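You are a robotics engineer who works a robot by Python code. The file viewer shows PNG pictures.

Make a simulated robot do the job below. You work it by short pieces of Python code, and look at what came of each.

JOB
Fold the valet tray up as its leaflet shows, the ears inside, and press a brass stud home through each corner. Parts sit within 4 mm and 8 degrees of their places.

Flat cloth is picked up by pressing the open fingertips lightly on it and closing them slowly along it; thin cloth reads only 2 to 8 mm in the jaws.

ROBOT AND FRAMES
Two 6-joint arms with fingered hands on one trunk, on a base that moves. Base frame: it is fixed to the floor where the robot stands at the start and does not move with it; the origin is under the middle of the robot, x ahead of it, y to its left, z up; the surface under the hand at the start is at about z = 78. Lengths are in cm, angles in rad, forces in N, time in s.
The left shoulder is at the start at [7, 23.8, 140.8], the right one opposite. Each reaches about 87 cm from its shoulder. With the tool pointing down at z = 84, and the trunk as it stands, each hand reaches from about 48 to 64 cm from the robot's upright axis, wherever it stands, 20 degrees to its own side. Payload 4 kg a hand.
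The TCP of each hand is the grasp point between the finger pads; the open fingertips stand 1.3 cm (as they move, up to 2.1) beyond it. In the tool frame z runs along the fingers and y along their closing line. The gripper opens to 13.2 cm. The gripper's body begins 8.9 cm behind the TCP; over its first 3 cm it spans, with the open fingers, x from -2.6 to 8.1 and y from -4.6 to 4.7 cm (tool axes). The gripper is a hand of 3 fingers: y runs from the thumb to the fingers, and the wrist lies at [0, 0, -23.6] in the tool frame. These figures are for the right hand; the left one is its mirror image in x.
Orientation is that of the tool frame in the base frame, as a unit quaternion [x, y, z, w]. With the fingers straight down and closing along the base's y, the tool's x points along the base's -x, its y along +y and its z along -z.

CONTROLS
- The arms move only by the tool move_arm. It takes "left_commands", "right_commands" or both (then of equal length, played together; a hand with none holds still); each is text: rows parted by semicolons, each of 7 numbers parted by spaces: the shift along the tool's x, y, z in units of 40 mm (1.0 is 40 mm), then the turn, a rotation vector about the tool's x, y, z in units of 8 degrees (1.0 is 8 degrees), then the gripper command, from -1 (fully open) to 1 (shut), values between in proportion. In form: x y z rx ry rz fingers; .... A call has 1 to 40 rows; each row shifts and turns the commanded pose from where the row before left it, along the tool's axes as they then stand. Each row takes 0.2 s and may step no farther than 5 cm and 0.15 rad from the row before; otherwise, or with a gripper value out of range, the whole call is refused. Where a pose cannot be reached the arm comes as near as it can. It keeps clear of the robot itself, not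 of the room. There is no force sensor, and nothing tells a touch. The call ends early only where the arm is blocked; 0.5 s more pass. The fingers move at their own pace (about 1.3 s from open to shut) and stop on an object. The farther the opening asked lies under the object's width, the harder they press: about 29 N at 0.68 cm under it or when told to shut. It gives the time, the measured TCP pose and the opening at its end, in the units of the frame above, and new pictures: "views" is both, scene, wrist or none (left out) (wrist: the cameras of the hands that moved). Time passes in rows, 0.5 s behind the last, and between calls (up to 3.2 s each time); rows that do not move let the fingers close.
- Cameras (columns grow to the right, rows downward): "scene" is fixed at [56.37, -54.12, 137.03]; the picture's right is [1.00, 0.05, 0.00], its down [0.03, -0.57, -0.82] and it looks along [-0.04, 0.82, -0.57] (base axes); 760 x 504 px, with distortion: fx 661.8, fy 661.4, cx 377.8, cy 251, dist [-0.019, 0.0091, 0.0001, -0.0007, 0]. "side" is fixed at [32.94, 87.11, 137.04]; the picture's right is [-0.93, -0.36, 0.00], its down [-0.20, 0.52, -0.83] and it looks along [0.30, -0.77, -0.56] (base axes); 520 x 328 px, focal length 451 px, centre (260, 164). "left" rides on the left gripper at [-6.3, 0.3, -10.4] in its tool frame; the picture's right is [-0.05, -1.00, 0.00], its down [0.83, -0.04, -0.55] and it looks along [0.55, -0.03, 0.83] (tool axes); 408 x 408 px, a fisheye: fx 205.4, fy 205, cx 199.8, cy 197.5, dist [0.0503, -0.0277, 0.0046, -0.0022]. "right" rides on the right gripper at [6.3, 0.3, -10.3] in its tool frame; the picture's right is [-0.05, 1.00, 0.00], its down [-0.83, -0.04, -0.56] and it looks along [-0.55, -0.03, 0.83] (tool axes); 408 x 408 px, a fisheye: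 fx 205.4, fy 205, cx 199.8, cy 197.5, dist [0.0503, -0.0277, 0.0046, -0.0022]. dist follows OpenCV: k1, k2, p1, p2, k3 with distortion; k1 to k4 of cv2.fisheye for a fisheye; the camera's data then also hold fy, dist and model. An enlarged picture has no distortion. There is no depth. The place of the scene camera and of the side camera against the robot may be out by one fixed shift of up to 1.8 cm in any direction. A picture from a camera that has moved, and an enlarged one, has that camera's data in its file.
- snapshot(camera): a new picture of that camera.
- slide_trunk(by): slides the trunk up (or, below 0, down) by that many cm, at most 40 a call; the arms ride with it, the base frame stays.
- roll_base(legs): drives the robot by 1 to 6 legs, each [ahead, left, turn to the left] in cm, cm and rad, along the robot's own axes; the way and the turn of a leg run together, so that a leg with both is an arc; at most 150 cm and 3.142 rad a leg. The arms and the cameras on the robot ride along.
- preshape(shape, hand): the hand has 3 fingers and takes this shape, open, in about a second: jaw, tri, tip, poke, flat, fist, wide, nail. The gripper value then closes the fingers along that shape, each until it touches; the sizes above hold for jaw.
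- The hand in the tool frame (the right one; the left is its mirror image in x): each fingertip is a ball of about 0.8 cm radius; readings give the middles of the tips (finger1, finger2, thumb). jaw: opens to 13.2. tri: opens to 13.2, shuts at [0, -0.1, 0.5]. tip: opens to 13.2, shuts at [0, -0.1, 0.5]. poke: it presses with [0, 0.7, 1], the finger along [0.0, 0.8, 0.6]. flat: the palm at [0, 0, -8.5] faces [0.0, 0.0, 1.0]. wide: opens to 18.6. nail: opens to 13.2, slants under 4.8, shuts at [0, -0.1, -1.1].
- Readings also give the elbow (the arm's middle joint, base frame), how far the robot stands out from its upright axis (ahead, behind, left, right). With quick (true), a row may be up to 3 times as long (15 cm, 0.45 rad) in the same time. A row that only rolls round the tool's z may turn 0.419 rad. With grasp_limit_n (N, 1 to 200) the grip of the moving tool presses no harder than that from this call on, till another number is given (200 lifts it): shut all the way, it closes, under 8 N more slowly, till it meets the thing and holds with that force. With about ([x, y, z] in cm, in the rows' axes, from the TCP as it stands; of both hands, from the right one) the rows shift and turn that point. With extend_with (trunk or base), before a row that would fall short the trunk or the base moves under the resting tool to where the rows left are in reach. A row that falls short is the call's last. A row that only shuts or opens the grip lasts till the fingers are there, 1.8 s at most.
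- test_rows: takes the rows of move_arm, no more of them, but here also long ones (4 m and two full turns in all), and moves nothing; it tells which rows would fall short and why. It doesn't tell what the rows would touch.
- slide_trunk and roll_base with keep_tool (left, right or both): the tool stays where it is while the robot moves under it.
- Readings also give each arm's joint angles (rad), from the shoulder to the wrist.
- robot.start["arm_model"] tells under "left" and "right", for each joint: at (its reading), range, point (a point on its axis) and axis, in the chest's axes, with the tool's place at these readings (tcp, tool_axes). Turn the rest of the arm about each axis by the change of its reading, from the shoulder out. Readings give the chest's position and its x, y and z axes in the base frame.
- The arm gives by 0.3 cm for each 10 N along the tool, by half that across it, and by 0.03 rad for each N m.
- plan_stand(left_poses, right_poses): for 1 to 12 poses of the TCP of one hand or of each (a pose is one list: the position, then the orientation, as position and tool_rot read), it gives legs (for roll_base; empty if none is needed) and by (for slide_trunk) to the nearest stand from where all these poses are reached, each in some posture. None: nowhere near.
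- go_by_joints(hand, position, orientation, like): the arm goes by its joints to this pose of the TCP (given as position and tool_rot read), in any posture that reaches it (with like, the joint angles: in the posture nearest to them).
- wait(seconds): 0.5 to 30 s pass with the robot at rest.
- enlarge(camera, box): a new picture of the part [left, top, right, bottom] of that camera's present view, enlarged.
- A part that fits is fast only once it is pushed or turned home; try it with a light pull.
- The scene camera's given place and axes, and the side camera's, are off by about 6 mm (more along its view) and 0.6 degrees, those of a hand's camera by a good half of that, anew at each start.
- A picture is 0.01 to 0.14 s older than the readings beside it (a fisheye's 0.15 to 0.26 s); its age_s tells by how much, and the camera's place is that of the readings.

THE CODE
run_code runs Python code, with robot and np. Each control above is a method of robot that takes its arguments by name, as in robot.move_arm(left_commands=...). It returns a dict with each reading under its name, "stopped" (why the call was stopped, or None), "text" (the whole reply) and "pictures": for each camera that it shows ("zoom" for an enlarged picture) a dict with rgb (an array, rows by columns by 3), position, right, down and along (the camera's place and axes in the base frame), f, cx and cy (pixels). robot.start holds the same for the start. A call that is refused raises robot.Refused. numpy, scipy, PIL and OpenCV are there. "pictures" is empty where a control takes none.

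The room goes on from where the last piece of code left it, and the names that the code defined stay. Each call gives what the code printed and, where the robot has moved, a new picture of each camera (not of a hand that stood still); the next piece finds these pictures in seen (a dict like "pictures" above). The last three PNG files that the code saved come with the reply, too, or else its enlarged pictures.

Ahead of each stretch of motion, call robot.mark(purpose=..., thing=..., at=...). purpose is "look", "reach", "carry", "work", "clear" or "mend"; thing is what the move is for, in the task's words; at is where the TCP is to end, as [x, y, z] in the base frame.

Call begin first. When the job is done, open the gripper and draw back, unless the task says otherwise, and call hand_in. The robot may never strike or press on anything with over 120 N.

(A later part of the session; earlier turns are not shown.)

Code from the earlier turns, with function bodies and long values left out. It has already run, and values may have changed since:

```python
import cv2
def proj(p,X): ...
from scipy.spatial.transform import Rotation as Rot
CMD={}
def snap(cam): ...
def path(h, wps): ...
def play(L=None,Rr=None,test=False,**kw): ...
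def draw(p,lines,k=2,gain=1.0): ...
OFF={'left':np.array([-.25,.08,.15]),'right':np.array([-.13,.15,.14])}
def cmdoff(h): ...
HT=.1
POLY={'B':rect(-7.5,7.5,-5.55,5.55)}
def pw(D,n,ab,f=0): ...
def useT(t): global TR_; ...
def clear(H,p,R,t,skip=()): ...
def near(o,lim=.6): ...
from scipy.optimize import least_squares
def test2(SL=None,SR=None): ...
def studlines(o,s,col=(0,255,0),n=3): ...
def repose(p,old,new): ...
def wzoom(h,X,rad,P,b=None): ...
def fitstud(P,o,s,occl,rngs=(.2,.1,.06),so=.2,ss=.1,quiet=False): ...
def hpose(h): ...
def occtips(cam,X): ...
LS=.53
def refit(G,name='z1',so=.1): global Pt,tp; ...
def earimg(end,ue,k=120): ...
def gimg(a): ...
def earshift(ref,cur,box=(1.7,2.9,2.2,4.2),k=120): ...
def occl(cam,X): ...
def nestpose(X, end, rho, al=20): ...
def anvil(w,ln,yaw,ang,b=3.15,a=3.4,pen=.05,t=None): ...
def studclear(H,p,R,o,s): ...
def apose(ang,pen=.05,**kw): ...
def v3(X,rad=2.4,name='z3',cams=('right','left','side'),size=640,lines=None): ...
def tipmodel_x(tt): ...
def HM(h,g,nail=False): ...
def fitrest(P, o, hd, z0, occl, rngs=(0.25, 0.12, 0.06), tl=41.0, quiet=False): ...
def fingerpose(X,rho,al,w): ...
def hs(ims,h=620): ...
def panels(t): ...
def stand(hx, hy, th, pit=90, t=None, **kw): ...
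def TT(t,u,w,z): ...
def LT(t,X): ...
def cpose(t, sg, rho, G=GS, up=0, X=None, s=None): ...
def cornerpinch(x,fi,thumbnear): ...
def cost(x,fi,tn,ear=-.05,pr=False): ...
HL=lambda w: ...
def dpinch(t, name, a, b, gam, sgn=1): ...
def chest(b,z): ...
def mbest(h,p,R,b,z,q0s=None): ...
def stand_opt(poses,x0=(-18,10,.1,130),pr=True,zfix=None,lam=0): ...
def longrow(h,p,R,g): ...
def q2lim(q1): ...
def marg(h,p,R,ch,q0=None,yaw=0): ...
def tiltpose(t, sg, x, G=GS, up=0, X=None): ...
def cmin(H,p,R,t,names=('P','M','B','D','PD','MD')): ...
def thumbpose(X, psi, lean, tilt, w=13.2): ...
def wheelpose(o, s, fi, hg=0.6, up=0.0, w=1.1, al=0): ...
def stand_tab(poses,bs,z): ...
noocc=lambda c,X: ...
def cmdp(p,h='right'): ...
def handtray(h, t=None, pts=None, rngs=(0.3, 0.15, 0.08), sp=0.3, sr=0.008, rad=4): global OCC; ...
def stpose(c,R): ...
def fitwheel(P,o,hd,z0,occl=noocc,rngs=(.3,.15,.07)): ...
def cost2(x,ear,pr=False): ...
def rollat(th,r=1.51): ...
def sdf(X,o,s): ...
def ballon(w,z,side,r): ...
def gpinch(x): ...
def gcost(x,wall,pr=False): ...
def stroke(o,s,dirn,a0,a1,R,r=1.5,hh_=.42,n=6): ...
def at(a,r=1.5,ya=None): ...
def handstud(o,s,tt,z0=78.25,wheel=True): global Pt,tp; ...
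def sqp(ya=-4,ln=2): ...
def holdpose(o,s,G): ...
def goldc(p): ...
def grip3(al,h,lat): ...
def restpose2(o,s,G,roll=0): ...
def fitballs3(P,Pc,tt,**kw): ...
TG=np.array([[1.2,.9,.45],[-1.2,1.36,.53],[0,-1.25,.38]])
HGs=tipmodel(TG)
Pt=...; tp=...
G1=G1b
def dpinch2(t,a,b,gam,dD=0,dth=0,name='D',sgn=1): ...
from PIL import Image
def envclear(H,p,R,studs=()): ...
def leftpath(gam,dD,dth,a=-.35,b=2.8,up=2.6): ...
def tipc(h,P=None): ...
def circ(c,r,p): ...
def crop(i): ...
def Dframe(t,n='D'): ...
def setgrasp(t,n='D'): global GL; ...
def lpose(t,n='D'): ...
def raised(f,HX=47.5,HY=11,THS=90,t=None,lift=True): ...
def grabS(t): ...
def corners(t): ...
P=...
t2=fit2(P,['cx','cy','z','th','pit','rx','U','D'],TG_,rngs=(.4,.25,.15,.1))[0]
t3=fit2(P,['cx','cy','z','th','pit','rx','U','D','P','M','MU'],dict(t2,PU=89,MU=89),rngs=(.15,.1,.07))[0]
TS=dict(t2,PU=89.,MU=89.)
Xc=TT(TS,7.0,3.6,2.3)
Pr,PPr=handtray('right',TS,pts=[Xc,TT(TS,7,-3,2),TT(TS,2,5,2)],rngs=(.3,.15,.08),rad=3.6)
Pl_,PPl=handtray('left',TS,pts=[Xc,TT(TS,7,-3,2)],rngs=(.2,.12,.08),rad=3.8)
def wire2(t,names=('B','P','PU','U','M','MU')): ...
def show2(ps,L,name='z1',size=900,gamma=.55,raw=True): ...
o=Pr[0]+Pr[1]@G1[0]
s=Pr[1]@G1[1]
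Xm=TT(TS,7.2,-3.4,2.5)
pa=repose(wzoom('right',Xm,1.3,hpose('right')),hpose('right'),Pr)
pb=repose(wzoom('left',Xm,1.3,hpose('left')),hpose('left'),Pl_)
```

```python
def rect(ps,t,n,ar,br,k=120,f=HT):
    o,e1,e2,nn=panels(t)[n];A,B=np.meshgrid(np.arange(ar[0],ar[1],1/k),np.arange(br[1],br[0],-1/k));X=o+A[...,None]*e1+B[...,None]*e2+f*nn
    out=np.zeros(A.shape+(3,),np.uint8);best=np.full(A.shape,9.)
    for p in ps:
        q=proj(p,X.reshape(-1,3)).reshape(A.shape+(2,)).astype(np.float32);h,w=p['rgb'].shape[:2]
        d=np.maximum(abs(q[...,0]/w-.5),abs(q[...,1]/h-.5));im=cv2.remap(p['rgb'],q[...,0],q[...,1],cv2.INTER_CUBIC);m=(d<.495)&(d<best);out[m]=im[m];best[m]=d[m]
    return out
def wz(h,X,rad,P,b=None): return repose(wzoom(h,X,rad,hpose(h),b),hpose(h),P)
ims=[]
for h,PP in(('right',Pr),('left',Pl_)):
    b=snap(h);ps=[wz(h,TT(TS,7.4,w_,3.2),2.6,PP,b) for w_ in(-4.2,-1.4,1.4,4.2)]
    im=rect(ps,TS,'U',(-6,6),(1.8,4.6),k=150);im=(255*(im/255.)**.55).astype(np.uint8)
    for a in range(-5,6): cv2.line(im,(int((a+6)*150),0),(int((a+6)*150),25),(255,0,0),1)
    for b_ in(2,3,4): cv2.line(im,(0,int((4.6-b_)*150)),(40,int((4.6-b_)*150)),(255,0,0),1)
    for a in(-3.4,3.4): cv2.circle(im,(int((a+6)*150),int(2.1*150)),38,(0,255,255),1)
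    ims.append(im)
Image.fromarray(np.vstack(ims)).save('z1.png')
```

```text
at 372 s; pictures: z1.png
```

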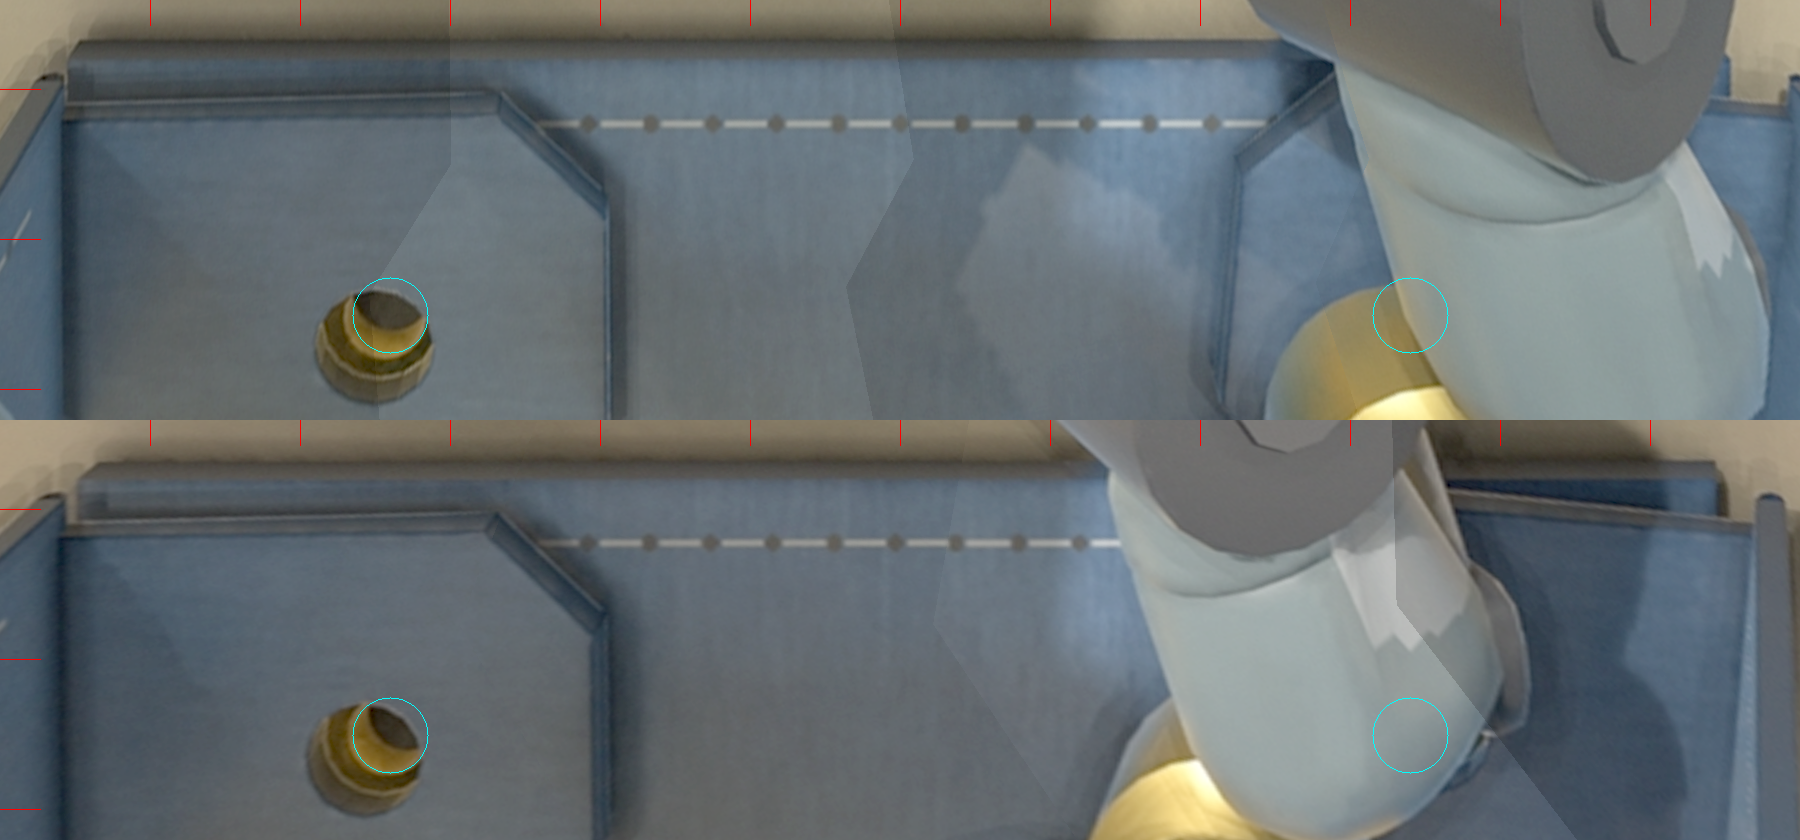

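```python
KK=120;SP=.416;SB=3.773
b=snap('right');ps=[wz('right',TT(TS,7.4,w_,3.2),2.6,Pr,b) for w_ in(-1.4,1.4)]
def gray(im): return im[...,0].astype(np.float32)*.7+im[...,1]*.3
tm=[gray(rect(ps,TS,'U',(k*SP-.3,k*SP+.3001),(SB-.1501,SB+.15),k=KK)) for k in range(-4,5)]
TM=np.mean([(t_-t_.mean())/t_.std() for t_ in tm],0);TM=(TM+TM[::-1]+TM[:,::-1]+TM[::-1,::-1]).astype(np.float32)/4;print(TM.shape)
def dots(ps,t,n='U',ks=range(-5,6),rg=.19,thr=.72):
    o,e1,e2,nn=panels(t)[n];out=[]
    for k in ks:
        X=o+k*SP*e1+SB*e2+HT*nn;p=min(ps,key=lambda p:np.abs(proj(p,X)[0]/p['rgb'].shape[1::-1]-.5).max())
        a0,b1=k*SP-.3-rg,SB+.15+.3
        g=gray(rect([p],t,n,(a0,k*SP+.3001+rg),(SB-.1501-.3,b1),k=KK));c=cv2.matchTemplate(g,TM,cv2.TM_CCOEFF_NORMED);i,j=np.unravel_index(c.argmax(),c.shape)
        if c[i,j]<thr or not(0<i<c.shape[0]-1 and 0<j<c.shape[1]-1): continue
        di=.5*(c[i-1,j]-c[i+1,j])/(c[i-1,j]-2*c[i,j]+c[i+1,j]);dj=.5*(c[i,j-1]-c[i,j+1])/(c[i,j-1]-2*c[i,j]+c[i,j+1])
        a=a0+(j+dj+(TM.shape[1]-1)/2)/KK;b_=b1-(i+di+(TM.shape[0]-1)/2)/KK
        out.append((p,X,proj(p,o+a*e1+b_*e2+HT*nn)[0],k))
    return out
def camfit(h,t,P0=None,n='U',quiet=False,ks=range(-5,6)):
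    # the hand's pose against the end wall, from its stitches
    P0=P0 or hpose(h);b=snap(h);o,e1,e2,nn=panels(t)[n];ps=[wz(h,o+w_*e1+3.5*e2,2.6,P0,b) for w_ in(-1.3,1.3)]
    M=dots(ps,t,n,ks);c=o+SB*e2
    def po(x): Q=Rot.from_rotvec(x[3:]).as_matrix();return (c+Q@(P0[0]-c)+x[:3],Q@P0[1])
    def f(x):
        r=[(proj(repose(p,P0,po(x)),X)[0]-q)/(p['f']/((X-p['position'])@p['along']))/.006 for p,X,q,k in M]
        return np.r_[np.ravel(r),x[:3]/.3,x[3:]/.006]
    s=least_squares(f,np.zeros(6),loss='soft_l1',x_scale=[.1]*3+[.005]*3);P=po(s.x)
    if not quiet: print(h,'dots',[m[3] for m in M],'res',(np.abs(s.fun[:-6]).mean()*.006).round(3) if M else None,'vs nominal',(P[0]-hpose(h)[0]).round(2),np.degrees(Rot.from_matrix(P[1]@hpose(h)[1].T).as_rotvec()).round(2))
    return P
def where(t,G,P0r=None,P0l=None,sg=1,name='z1',rad=3.2,tt=None):
    global Pr,Pl_,Pt,tp
    Pr=camfit('right',t,P0r);Pl_=camfit('left',t,P0l);Pt=Pr;tp=(TG if tt is None else tt)@Pr[1].T+Pr[0]
    o=Pr[0]+Pr[1]@G[0];s=Pr[1]@G[1];print('by the grip: root',LT(t,o),'tip',LT(t,o+LS*s))
    ps=[wz('right',o-.5*s,2.4,Pr),wz('left',o-.5*s,2.4,Pl_)]
    o,s=fitstud(ps,o,s,occtips,rngs=(.15,.08,.05),so=.2,ss=.06);print('by the pictures: root',LT(t,o),'tip',LT(t,o+LS*s),'s',(LT(t,t_c(t)+10*s)/10).round(3))
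    X=TT(t,7.1,sg*3.7,2.5);show2([wz('right',X,rad,Pr),wz('left',X,rad,Pl_)],wire2(t)+studlines(o,s,n=4),name=name);return o,s
def t_c(t): return panels(t)['B'][0]
o,s=where(TS,G1,Pr,Pl_)
```

```text
(37, 73)
Traceback (most recent call last):
  File "code342", line 36, in <module>
    o,s=where(TS,G1,Pr,Pl_)
        ~~~~~^^^^^^^^^^^^^^
  File "code342", line 30, in where
    Pr=camfit('right',t,P0r);Pl_=camfit('left',t,P0l);Pt=Pr;tp=(TG if tt is None else tt)@Pr[1].T+Pr[0]
  File "code342", line 20, in camfit
    M=dots(ps,t,n,ks);c=o+SB*e2
  File "code342", line 11, in dots
    g=gray(rect([p],t,n,(a0,k*SP+.3001+rg),(SB-.1501-.3,b1),k=KK));c=cv2.matchTemplate(g,TM,cv2.TM_CCOEFF_NORMED);i,j=np.unravel_index(c.argmax(),c.shape)
                                                                     ~~~~~~~~~~~~~~~~~^^^^^^^^^^^^^^^^^^^^^^^^^^^
cv2.error: OpenCV(4.12.0) /io/opencv/modules/imgproc/src/templmatch.cpp:1168: error: (-215:Assertion failed) (depth == CV_8U || depth == CV_32F) && type == _templ.type() && _img.dims() <= 2 in function 'matchTemplate'
at 372 s; pictures: 2648_zoom.png, 2650_zoom.png, 2651_zoom.png
```

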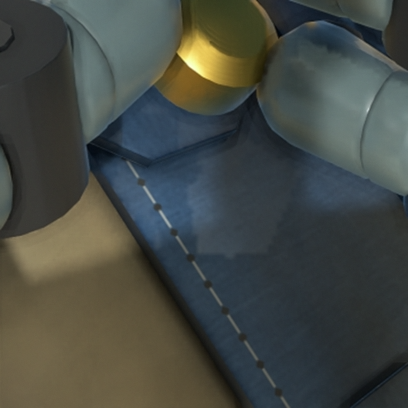

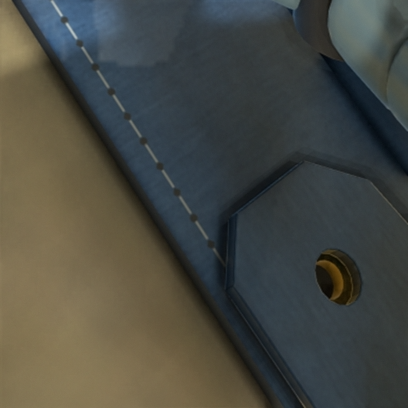

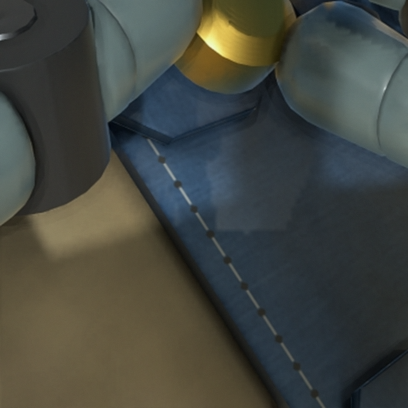

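```python
def gray(im): return (im[...,0]*.7+im[...,1]*.3).astype(np.float32)
o,s=where(TS,G1,Pr,Pl_)
```

```text
right dots [-4, -3, -2, -1, 0, 1, 2, 3, 4, 5] res 0.002 vs nominal [-0.01  0.09  0.26] [0.04 0.1  0.41]
left dots [-4, -3, -2, -1, 0, 1, 2, 3] res 0.003 vs nominal [-0.16  0.08  0.21] [-0.09  0.09  0.01]
by the grip: root [5.56 2.7  3.24] tip [6.09 2.72 3.24]
stud fit: shift [-0.08  0.02  0.04] tilt deg [-0.9 -0.6] res 0.007 [72, 55]
by the pictures: root [5.53 2.7  3.31] tip [6.06 2.71 3.31] s [ 1.     0.027 -0.006]
at 372 s; pictures: z1.png
```

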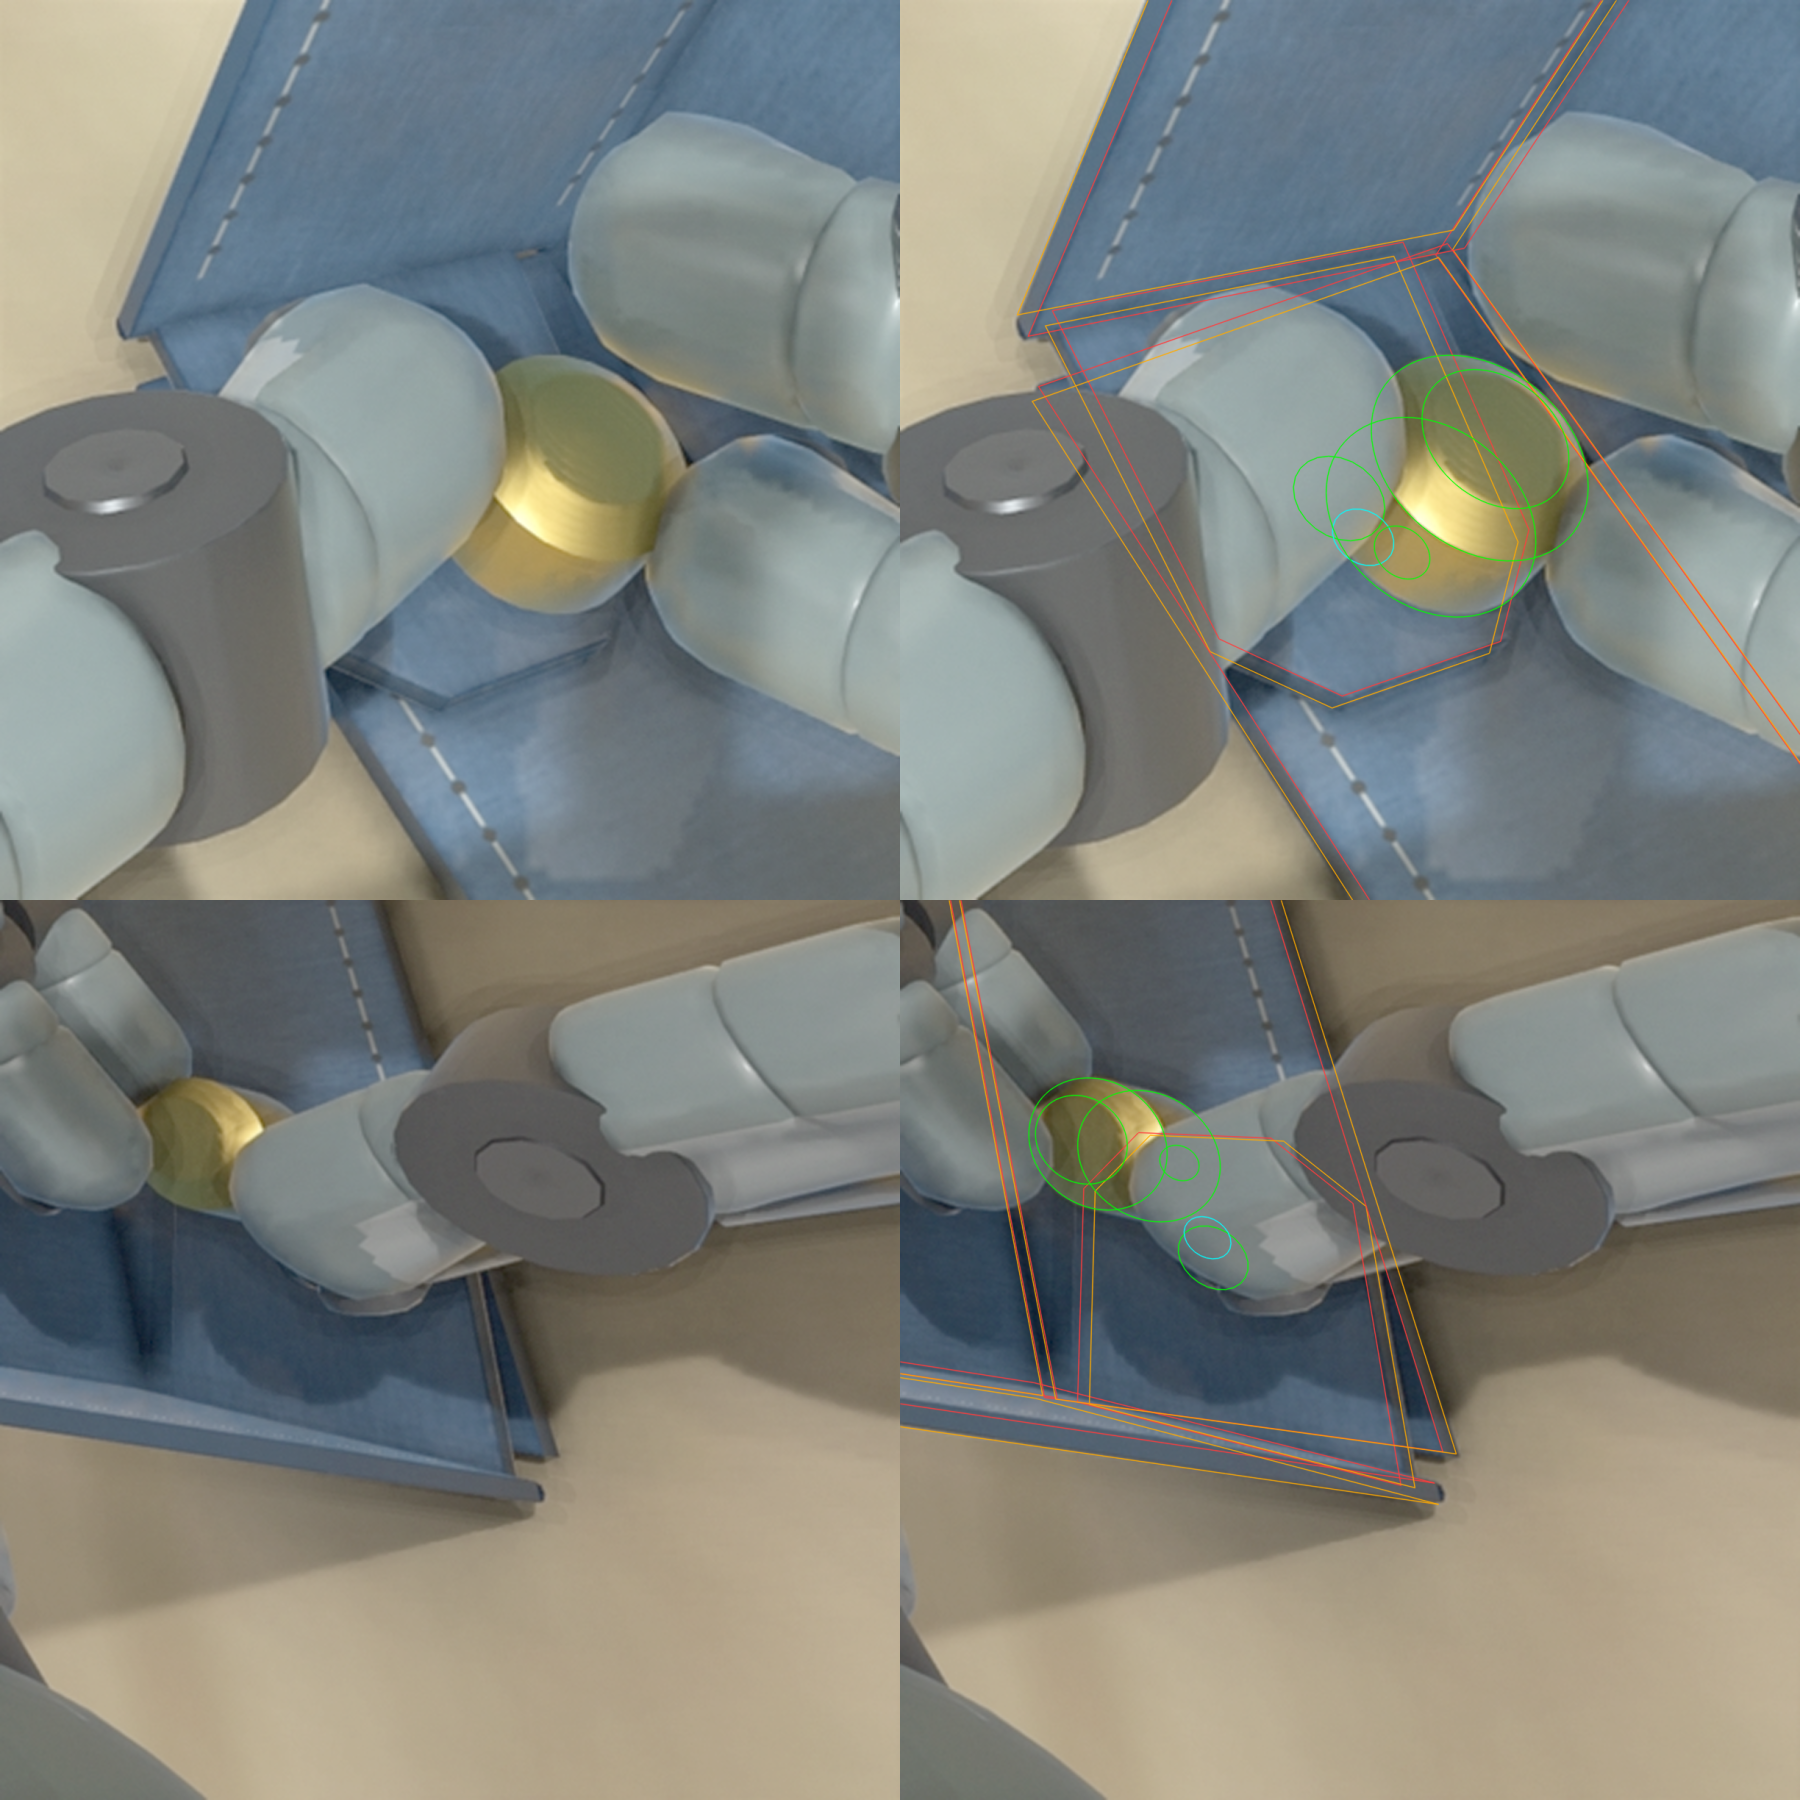

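```python
G1b=(Pr[1].T@(o-Pr[0]),Pr[1].T@s,None);print(G1b)
def dvec(t,d): c,a,b,e=panels(t)['B'];return d[0]*a+d[1]*b+d[2]*e
tip=LT(TS,o+LS*s);d=dvec(TS,np.array([6.96,3.61,2.63])-tip);print(d)
print(near(clear(HGs,Pr[0]+d,Pr[1],TS),.9))
p0=CMD['right'][0]
SR=path('right',[(3,p0+d*[.85,.85,.35],None,None),(3,p0+d,None,None),(1,p0+d,None,None)])
if test2(SR=SR):
    robot.mark(purpose='carry',thing='brass stud',at=[float(v) for v in p0+d+OFF['right']])
    r=play(None,SR);print(cmdoff('right'))
    o,s=where(TS,G1b,(Pr[0]+d,Pr[1]),Pl_)
```

```text
(array([-1.13267024, -0.27235729,  0.99534321]), array([-0.80323887, -0.46455396,  0.37282292]), None)
[ 0.68531713  0.88071532 -0.91492128]
{'B': (0.43, 'f-1mid'), 'P': (0.35, 'Tnail'), 'PU': (0.51, 'Tnail'), 'U': (0.83, 'Tnail')}
t 373.7 stopped None base [-26.84, 16.28, -0.022] chest [-27.01, 16.27, 124.82]
left [44.15 11.08 94.01] err [-0.14 -0.14  0.16] rot [ 0.2  0.4 -0.1] w 0.54 [[-1.2, 0.66, 0.35], [1.13, 0.79, 0.26], [-0.04, -0.72, 0.15]] [0.599, -0.138, 0.0, 0.887, 1.489, -0.904, -1.412]
right [43.5  14.61 80.57] err [ 0.19 -0.31  0.39] rot [0.6 0.1 0.6] w 0.91 [[1.17, 0.95, 0.33], [-1.17, 1.37, 0.52], [0.02, -1.23, 0.38]] [0.496, -0.155, 0.0, 0.864, 1.096, -0.651, -0.354]
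(array([ 0.28, -0.42,  0.34]), array([-0.09,  0.11,  0.06]))
right dots [-4, -3, -2, -1, 0, 1, 2, 3, 4, 5] res 0.003 vs nominal [0.15 0.18 0.25] [ 0.55  0.09 -0.32]
left dots [-4, -3, -2, -1, 0, 1, 2, 3, 4, 5] res 0.002 vs nominal [-0.04  0.01  0.18] [ 0.16  0.08 -0.92]
by the grip: root [6.43 3.7  2.47] tip [6.96 3.72 2.47]
stud fit: shift [ 0.05  0.02 -0.06] tilt deg [0.1 0.4] res 0.004 [72, 56]
by the pictures: root [6.49 3.73 2.41] tip [7.02 3.75 2.41] s [ 0.999  0.044 -0.007]
at 374 s; pictures: scene, right, side, z1.png
```

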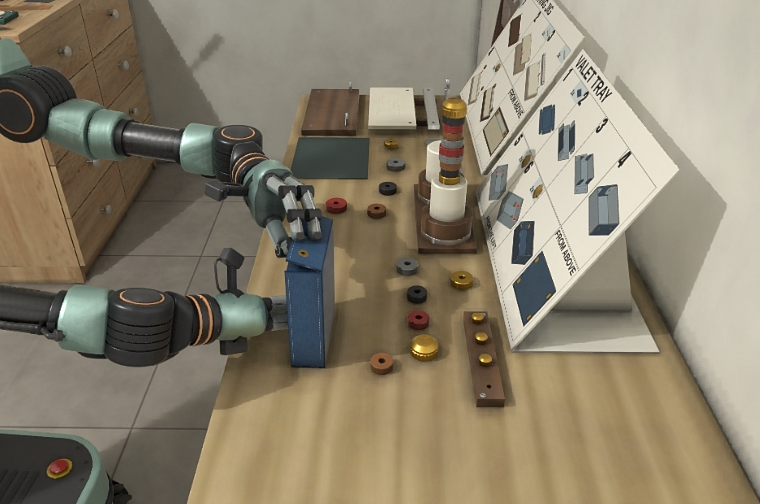

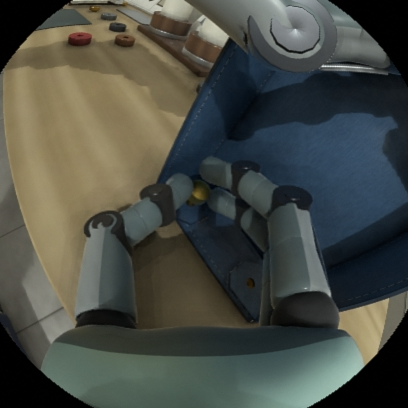

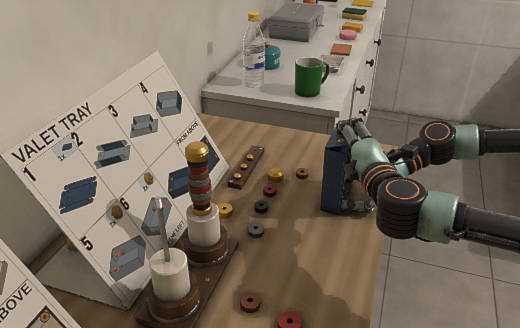

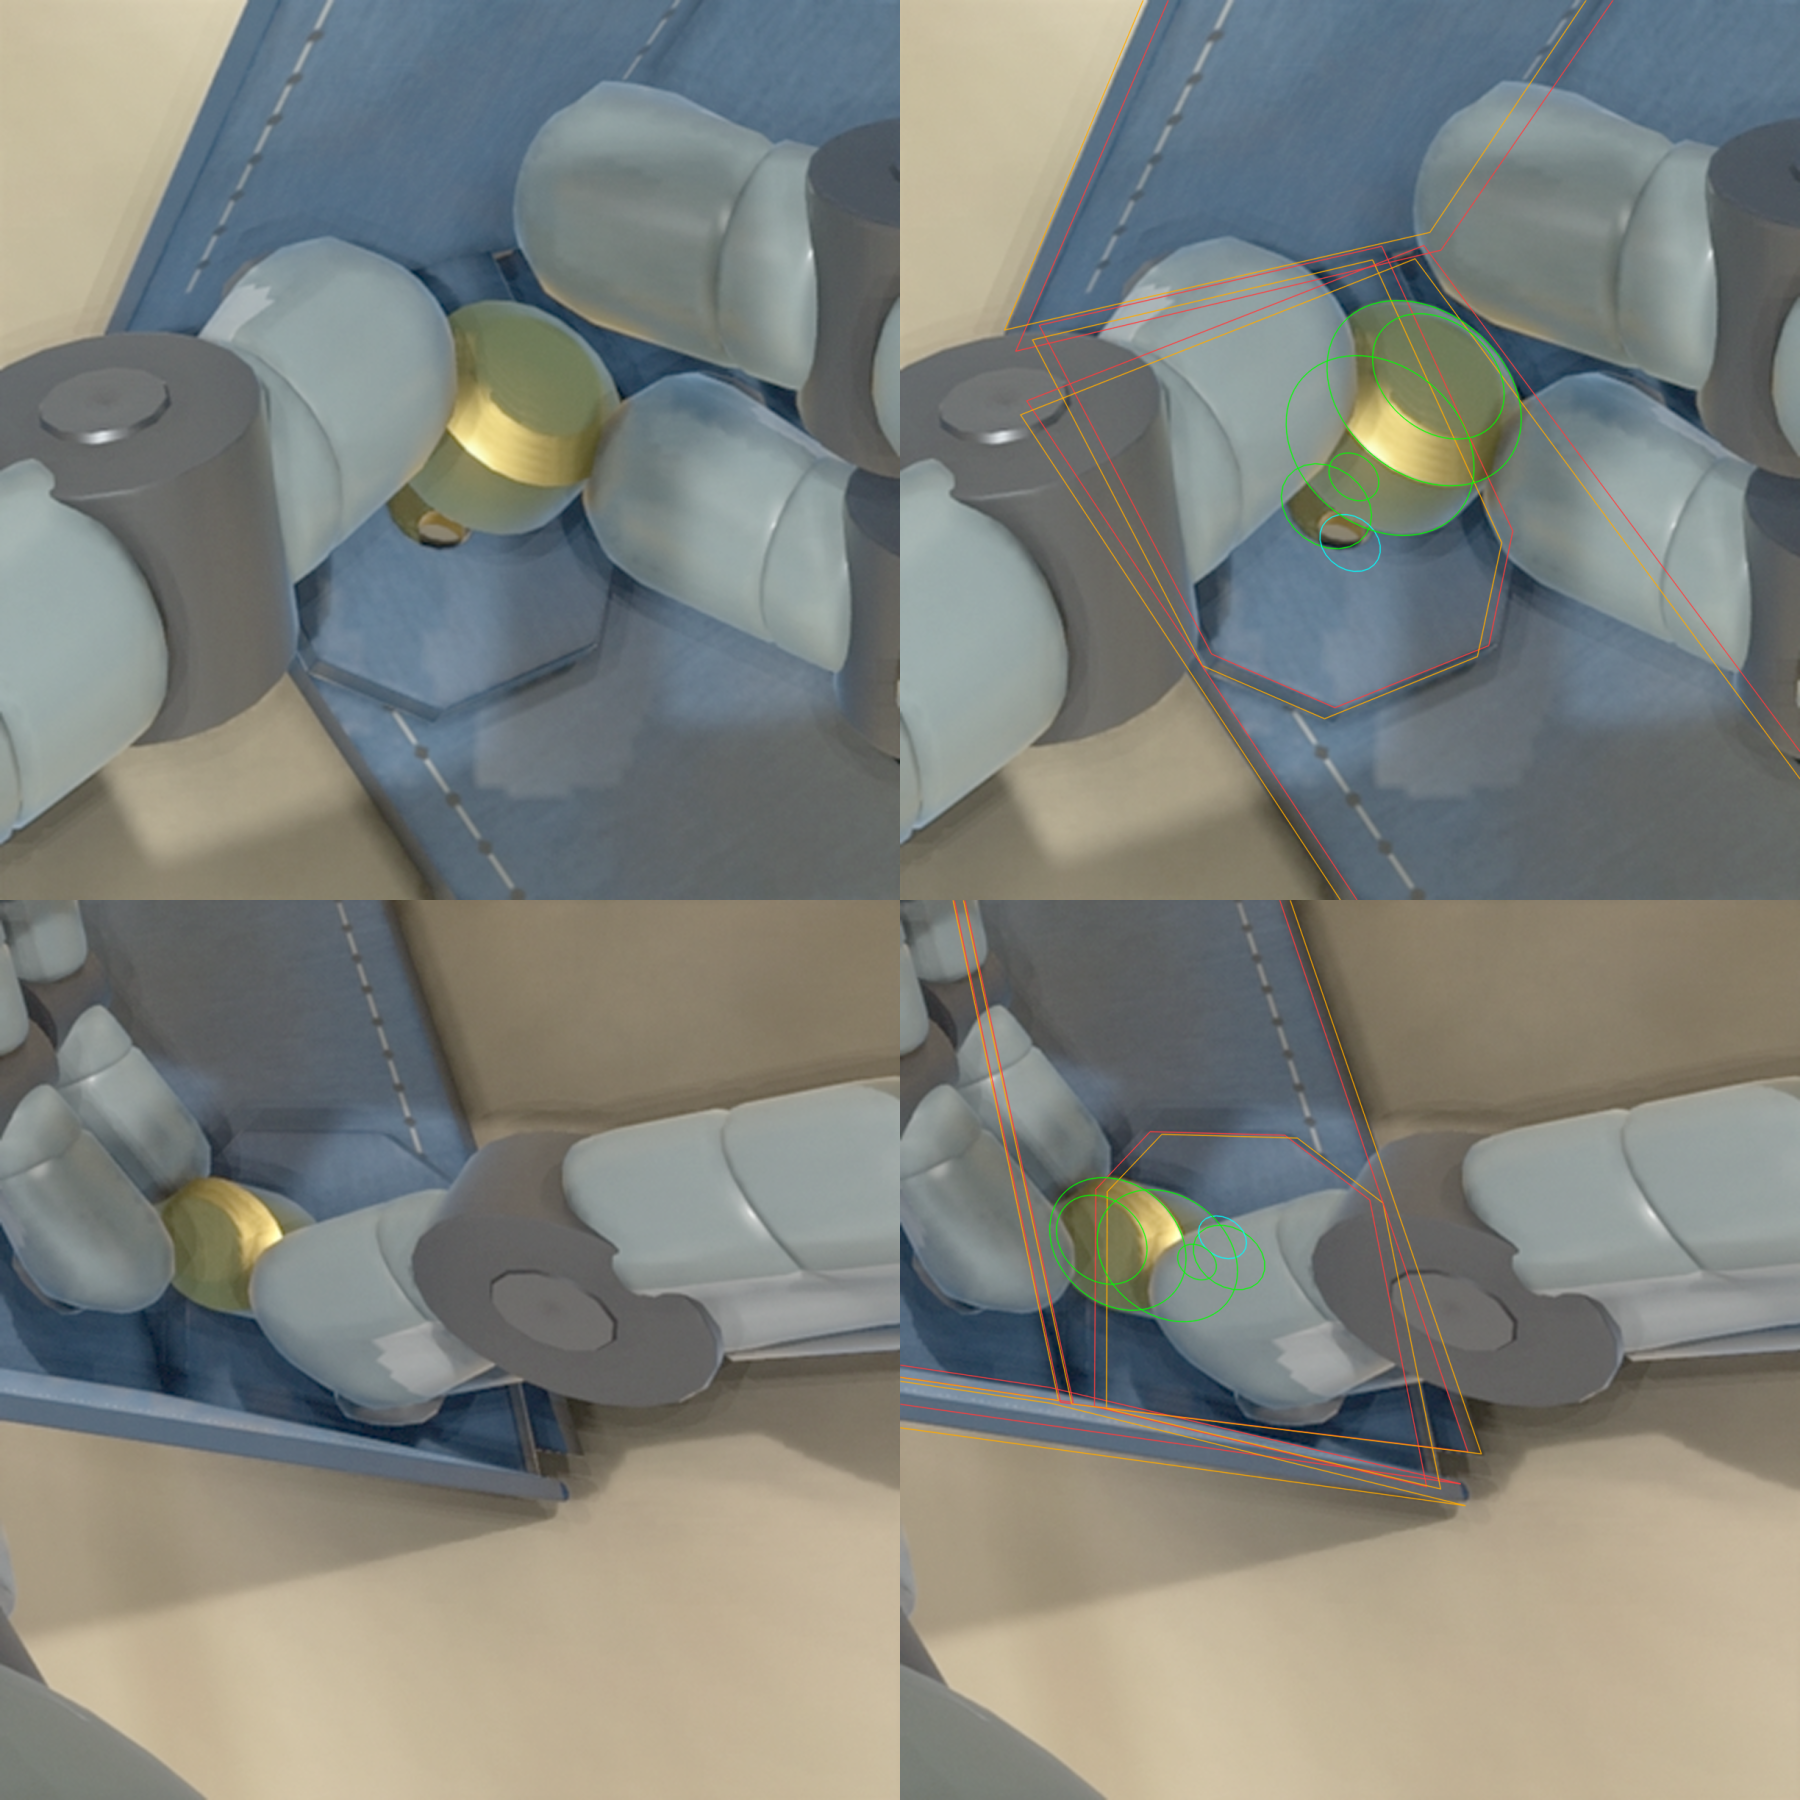

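```python
def nudge(ds,ns,purpose='work',t=None,G=None,**kw):
    global o,s
    t=t or TS;p0=CMD['right'][0];dd=np.cumsum([dvec(t,np.array(d,float)) for d in ds],0)
    SR=path('right',[(n,p0+d,None,None) for n,d in zip(ns,dd)]+[(1,None,None,None)])
    if not test2(SR=SR): return
    robot.mark(purpose=purpose,thing='brass stud',at=[float(v) for v in p0+dd[-1]+OFF['right']])
    play(None,SR,**kw);o,s=where(t,G or G1b,(Pr[0]+dd[-1],Pr[1]),Pl_)
G1b=(Pr[1].T@(o-Pr[0]),Pr[1].T@s,None)
nudge([(-.01,-.13,.24),(.28,0,0)],[2,3])
```

```text
t 375.1 stopped None base [-26.84, 16.28, -0.022] chest [-27.01, 16.27, 124.82]
left [44.15 11.08 94.01] err [-0.14 -0.14  0.16] rot [ 0.2  0.4 -0.1] w 0.54 [[-1.2, 0.66, 0.35], [1.13, 0.79, 0.26], [-0.04, -0.72, 0.15]] [0.599, -0.138, 0.0, 0.887, 1.489, -0.904, -1.412]
right [43.34 14.37 80.25] err [ 0.28 -0.42  0.34] rot [0.6 0.1 0.6] w 0.91 [[1.17, 0.95, 0.33], [-1.17, 1.37, 0.52], [0.02, -1.23, 0.38]] [0.487, -0.152, 0.0, 0.873, 1.101, -0.654, -0.356]
right dots [-4, -3, -2, -1, 0, 1, 2, 3, 4, 5] res 0.002 vs nominal [0.15 0.11 0.33] [ 0.57  0.09 -0.31]
left dots [-4, -3, -2, -1, 0, 1, 2, 3, 4, 5] res 0.001 vs nominal [-0.05  0.02  0.2 ] [ 0.17  0.08 -0.93]
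by the grip: root [6.69 3.53 2.65] tip [7.22 3.55 2.65]
stud fit: shift [0.01 0.01 0.  ] tilt deg [0.1 0.3] res 0.005 [72, 56]
by the pictures: root [6.68 3.54 2.65] tip [7.21 3.56 2.64] s [ 0.999  0.05  -0.007]
at 375 s; pictures: scene, side, z1.png
```

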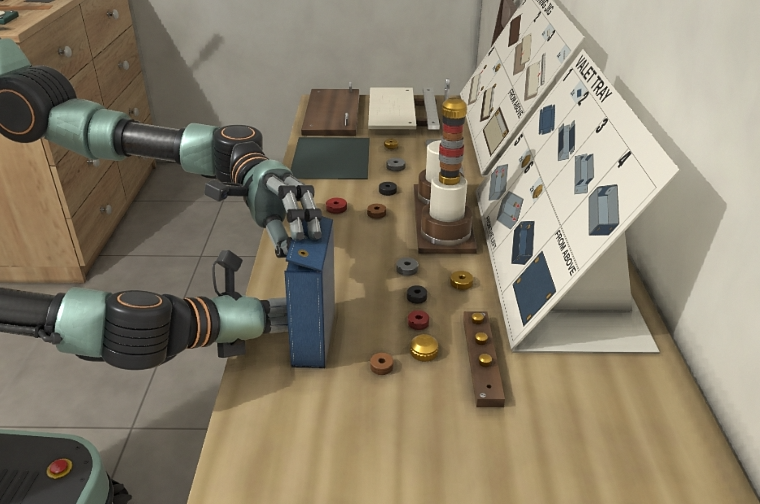

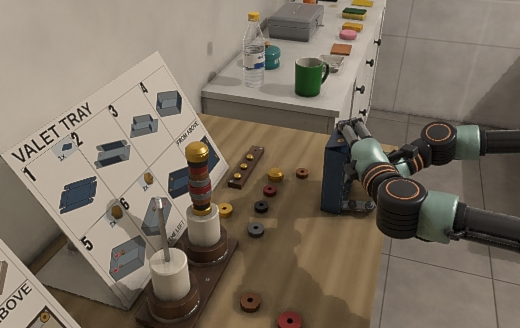

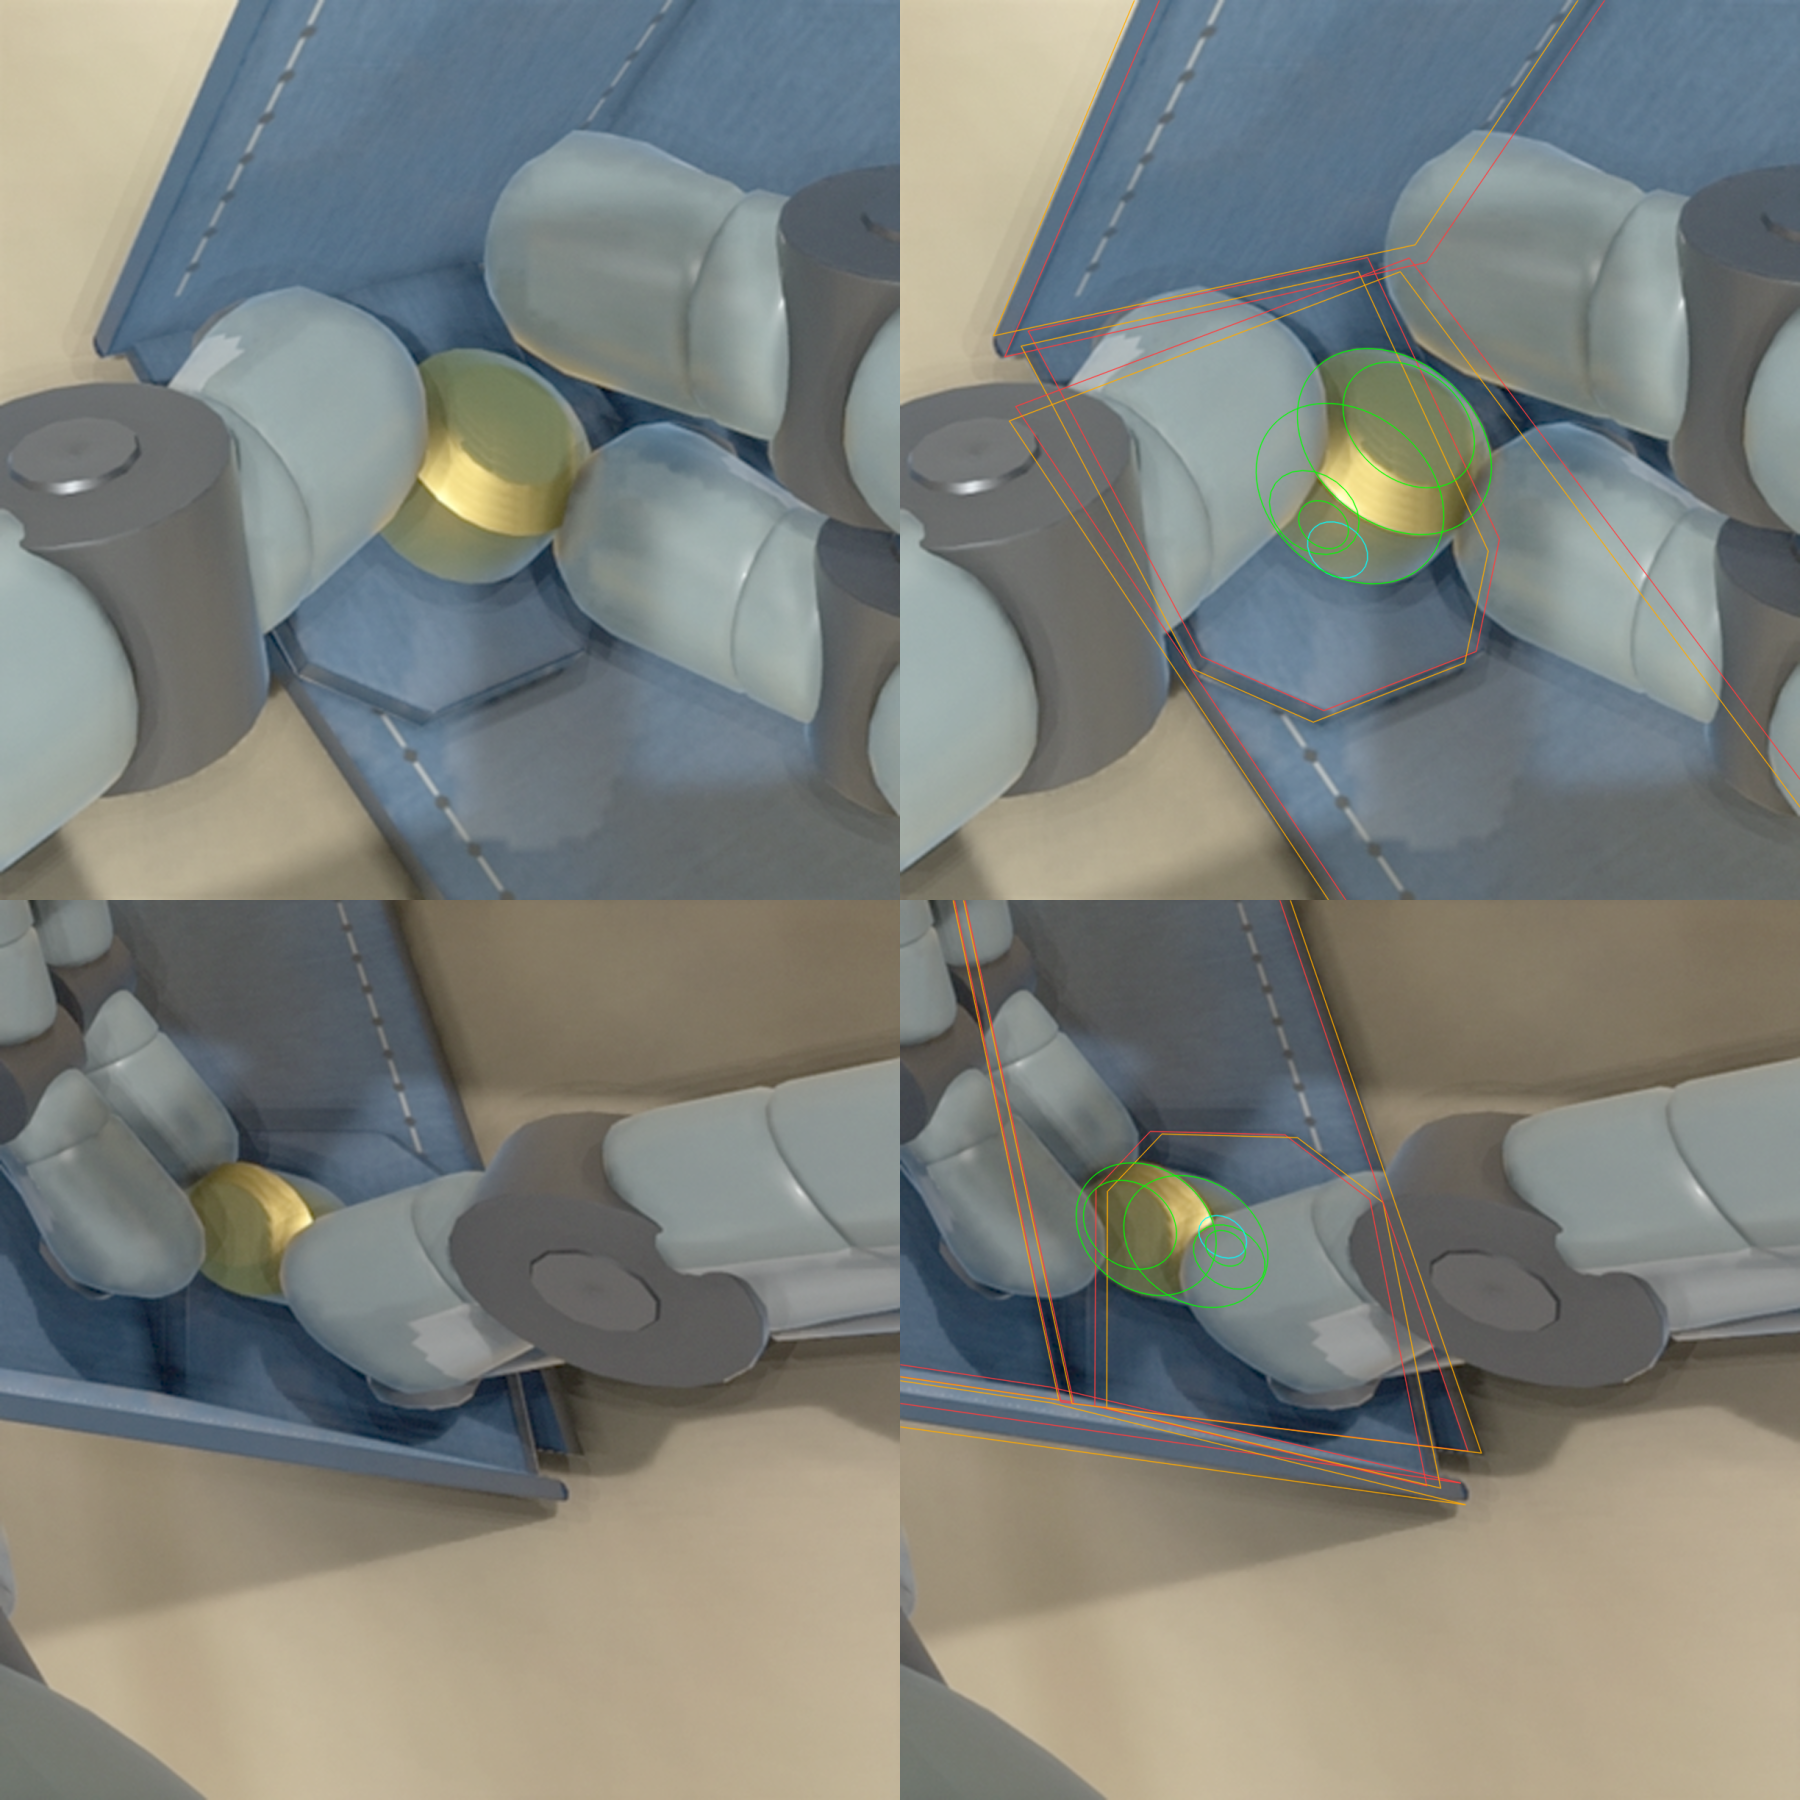

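```python
nudge([(.10,0,0),(0,-.27,-.25)],[2,4])
```

```text
t 376.6 stopped None base [-26.84, 16.28, -0.022] chest [-27.04, 16.27, 124.82]
left [44.13 11.07 94.01] err [-0.16 -0.15  0.16] rot [ 0.2  0.4 -0.1] w 0.55 [[-1.2, 0.66, 0.35], [1.25, 0.6, 0.3], [0.01, -0.7, 0.21]] [0.599, -0.138, 0.0, 0.885, 1.489, -0.904, -1.412]
right [43.48 14.11 80.16] err [ 0.17 -0.41  0.35] rot [0.7 0.1 0.5] w 0.79 [[1.24, 0.99, 0.36], [-1.24, 1.24, 0.5], [0.02, -1.23, 0.38]] [0.497, -0.147, 0.0, 0.855, 1.119, -0.654, -0.37]
right dots [-4, -3, -2, -1, 0, 1, 2, 3, 4, 5] res 0.001 vs nominal [0.04 0.16 0.29] [ 0.54  0.09 -0.24]
left dots [-4, -3, -2, -1, 0, 1, 2, 3, 4, 5] res 0.002 vs nominal [-0.09  0.03  0.19] [ 0.1   0.08 -0.81]
by the grip: root [6.83 3.3  2.52] tip [7.36 3.33 2.52]
stud fit: shift [ 0.12  0.06 -0.15] tilt deg [7.8 2.7] res 0.007 [74, 61]
by the pictures: root [6.97 3.44 2.49] tip [7.49 3.51 2.55] s [0.986 0.131 0.105]
at 377 s; pictures: scene, side, z1.png
```

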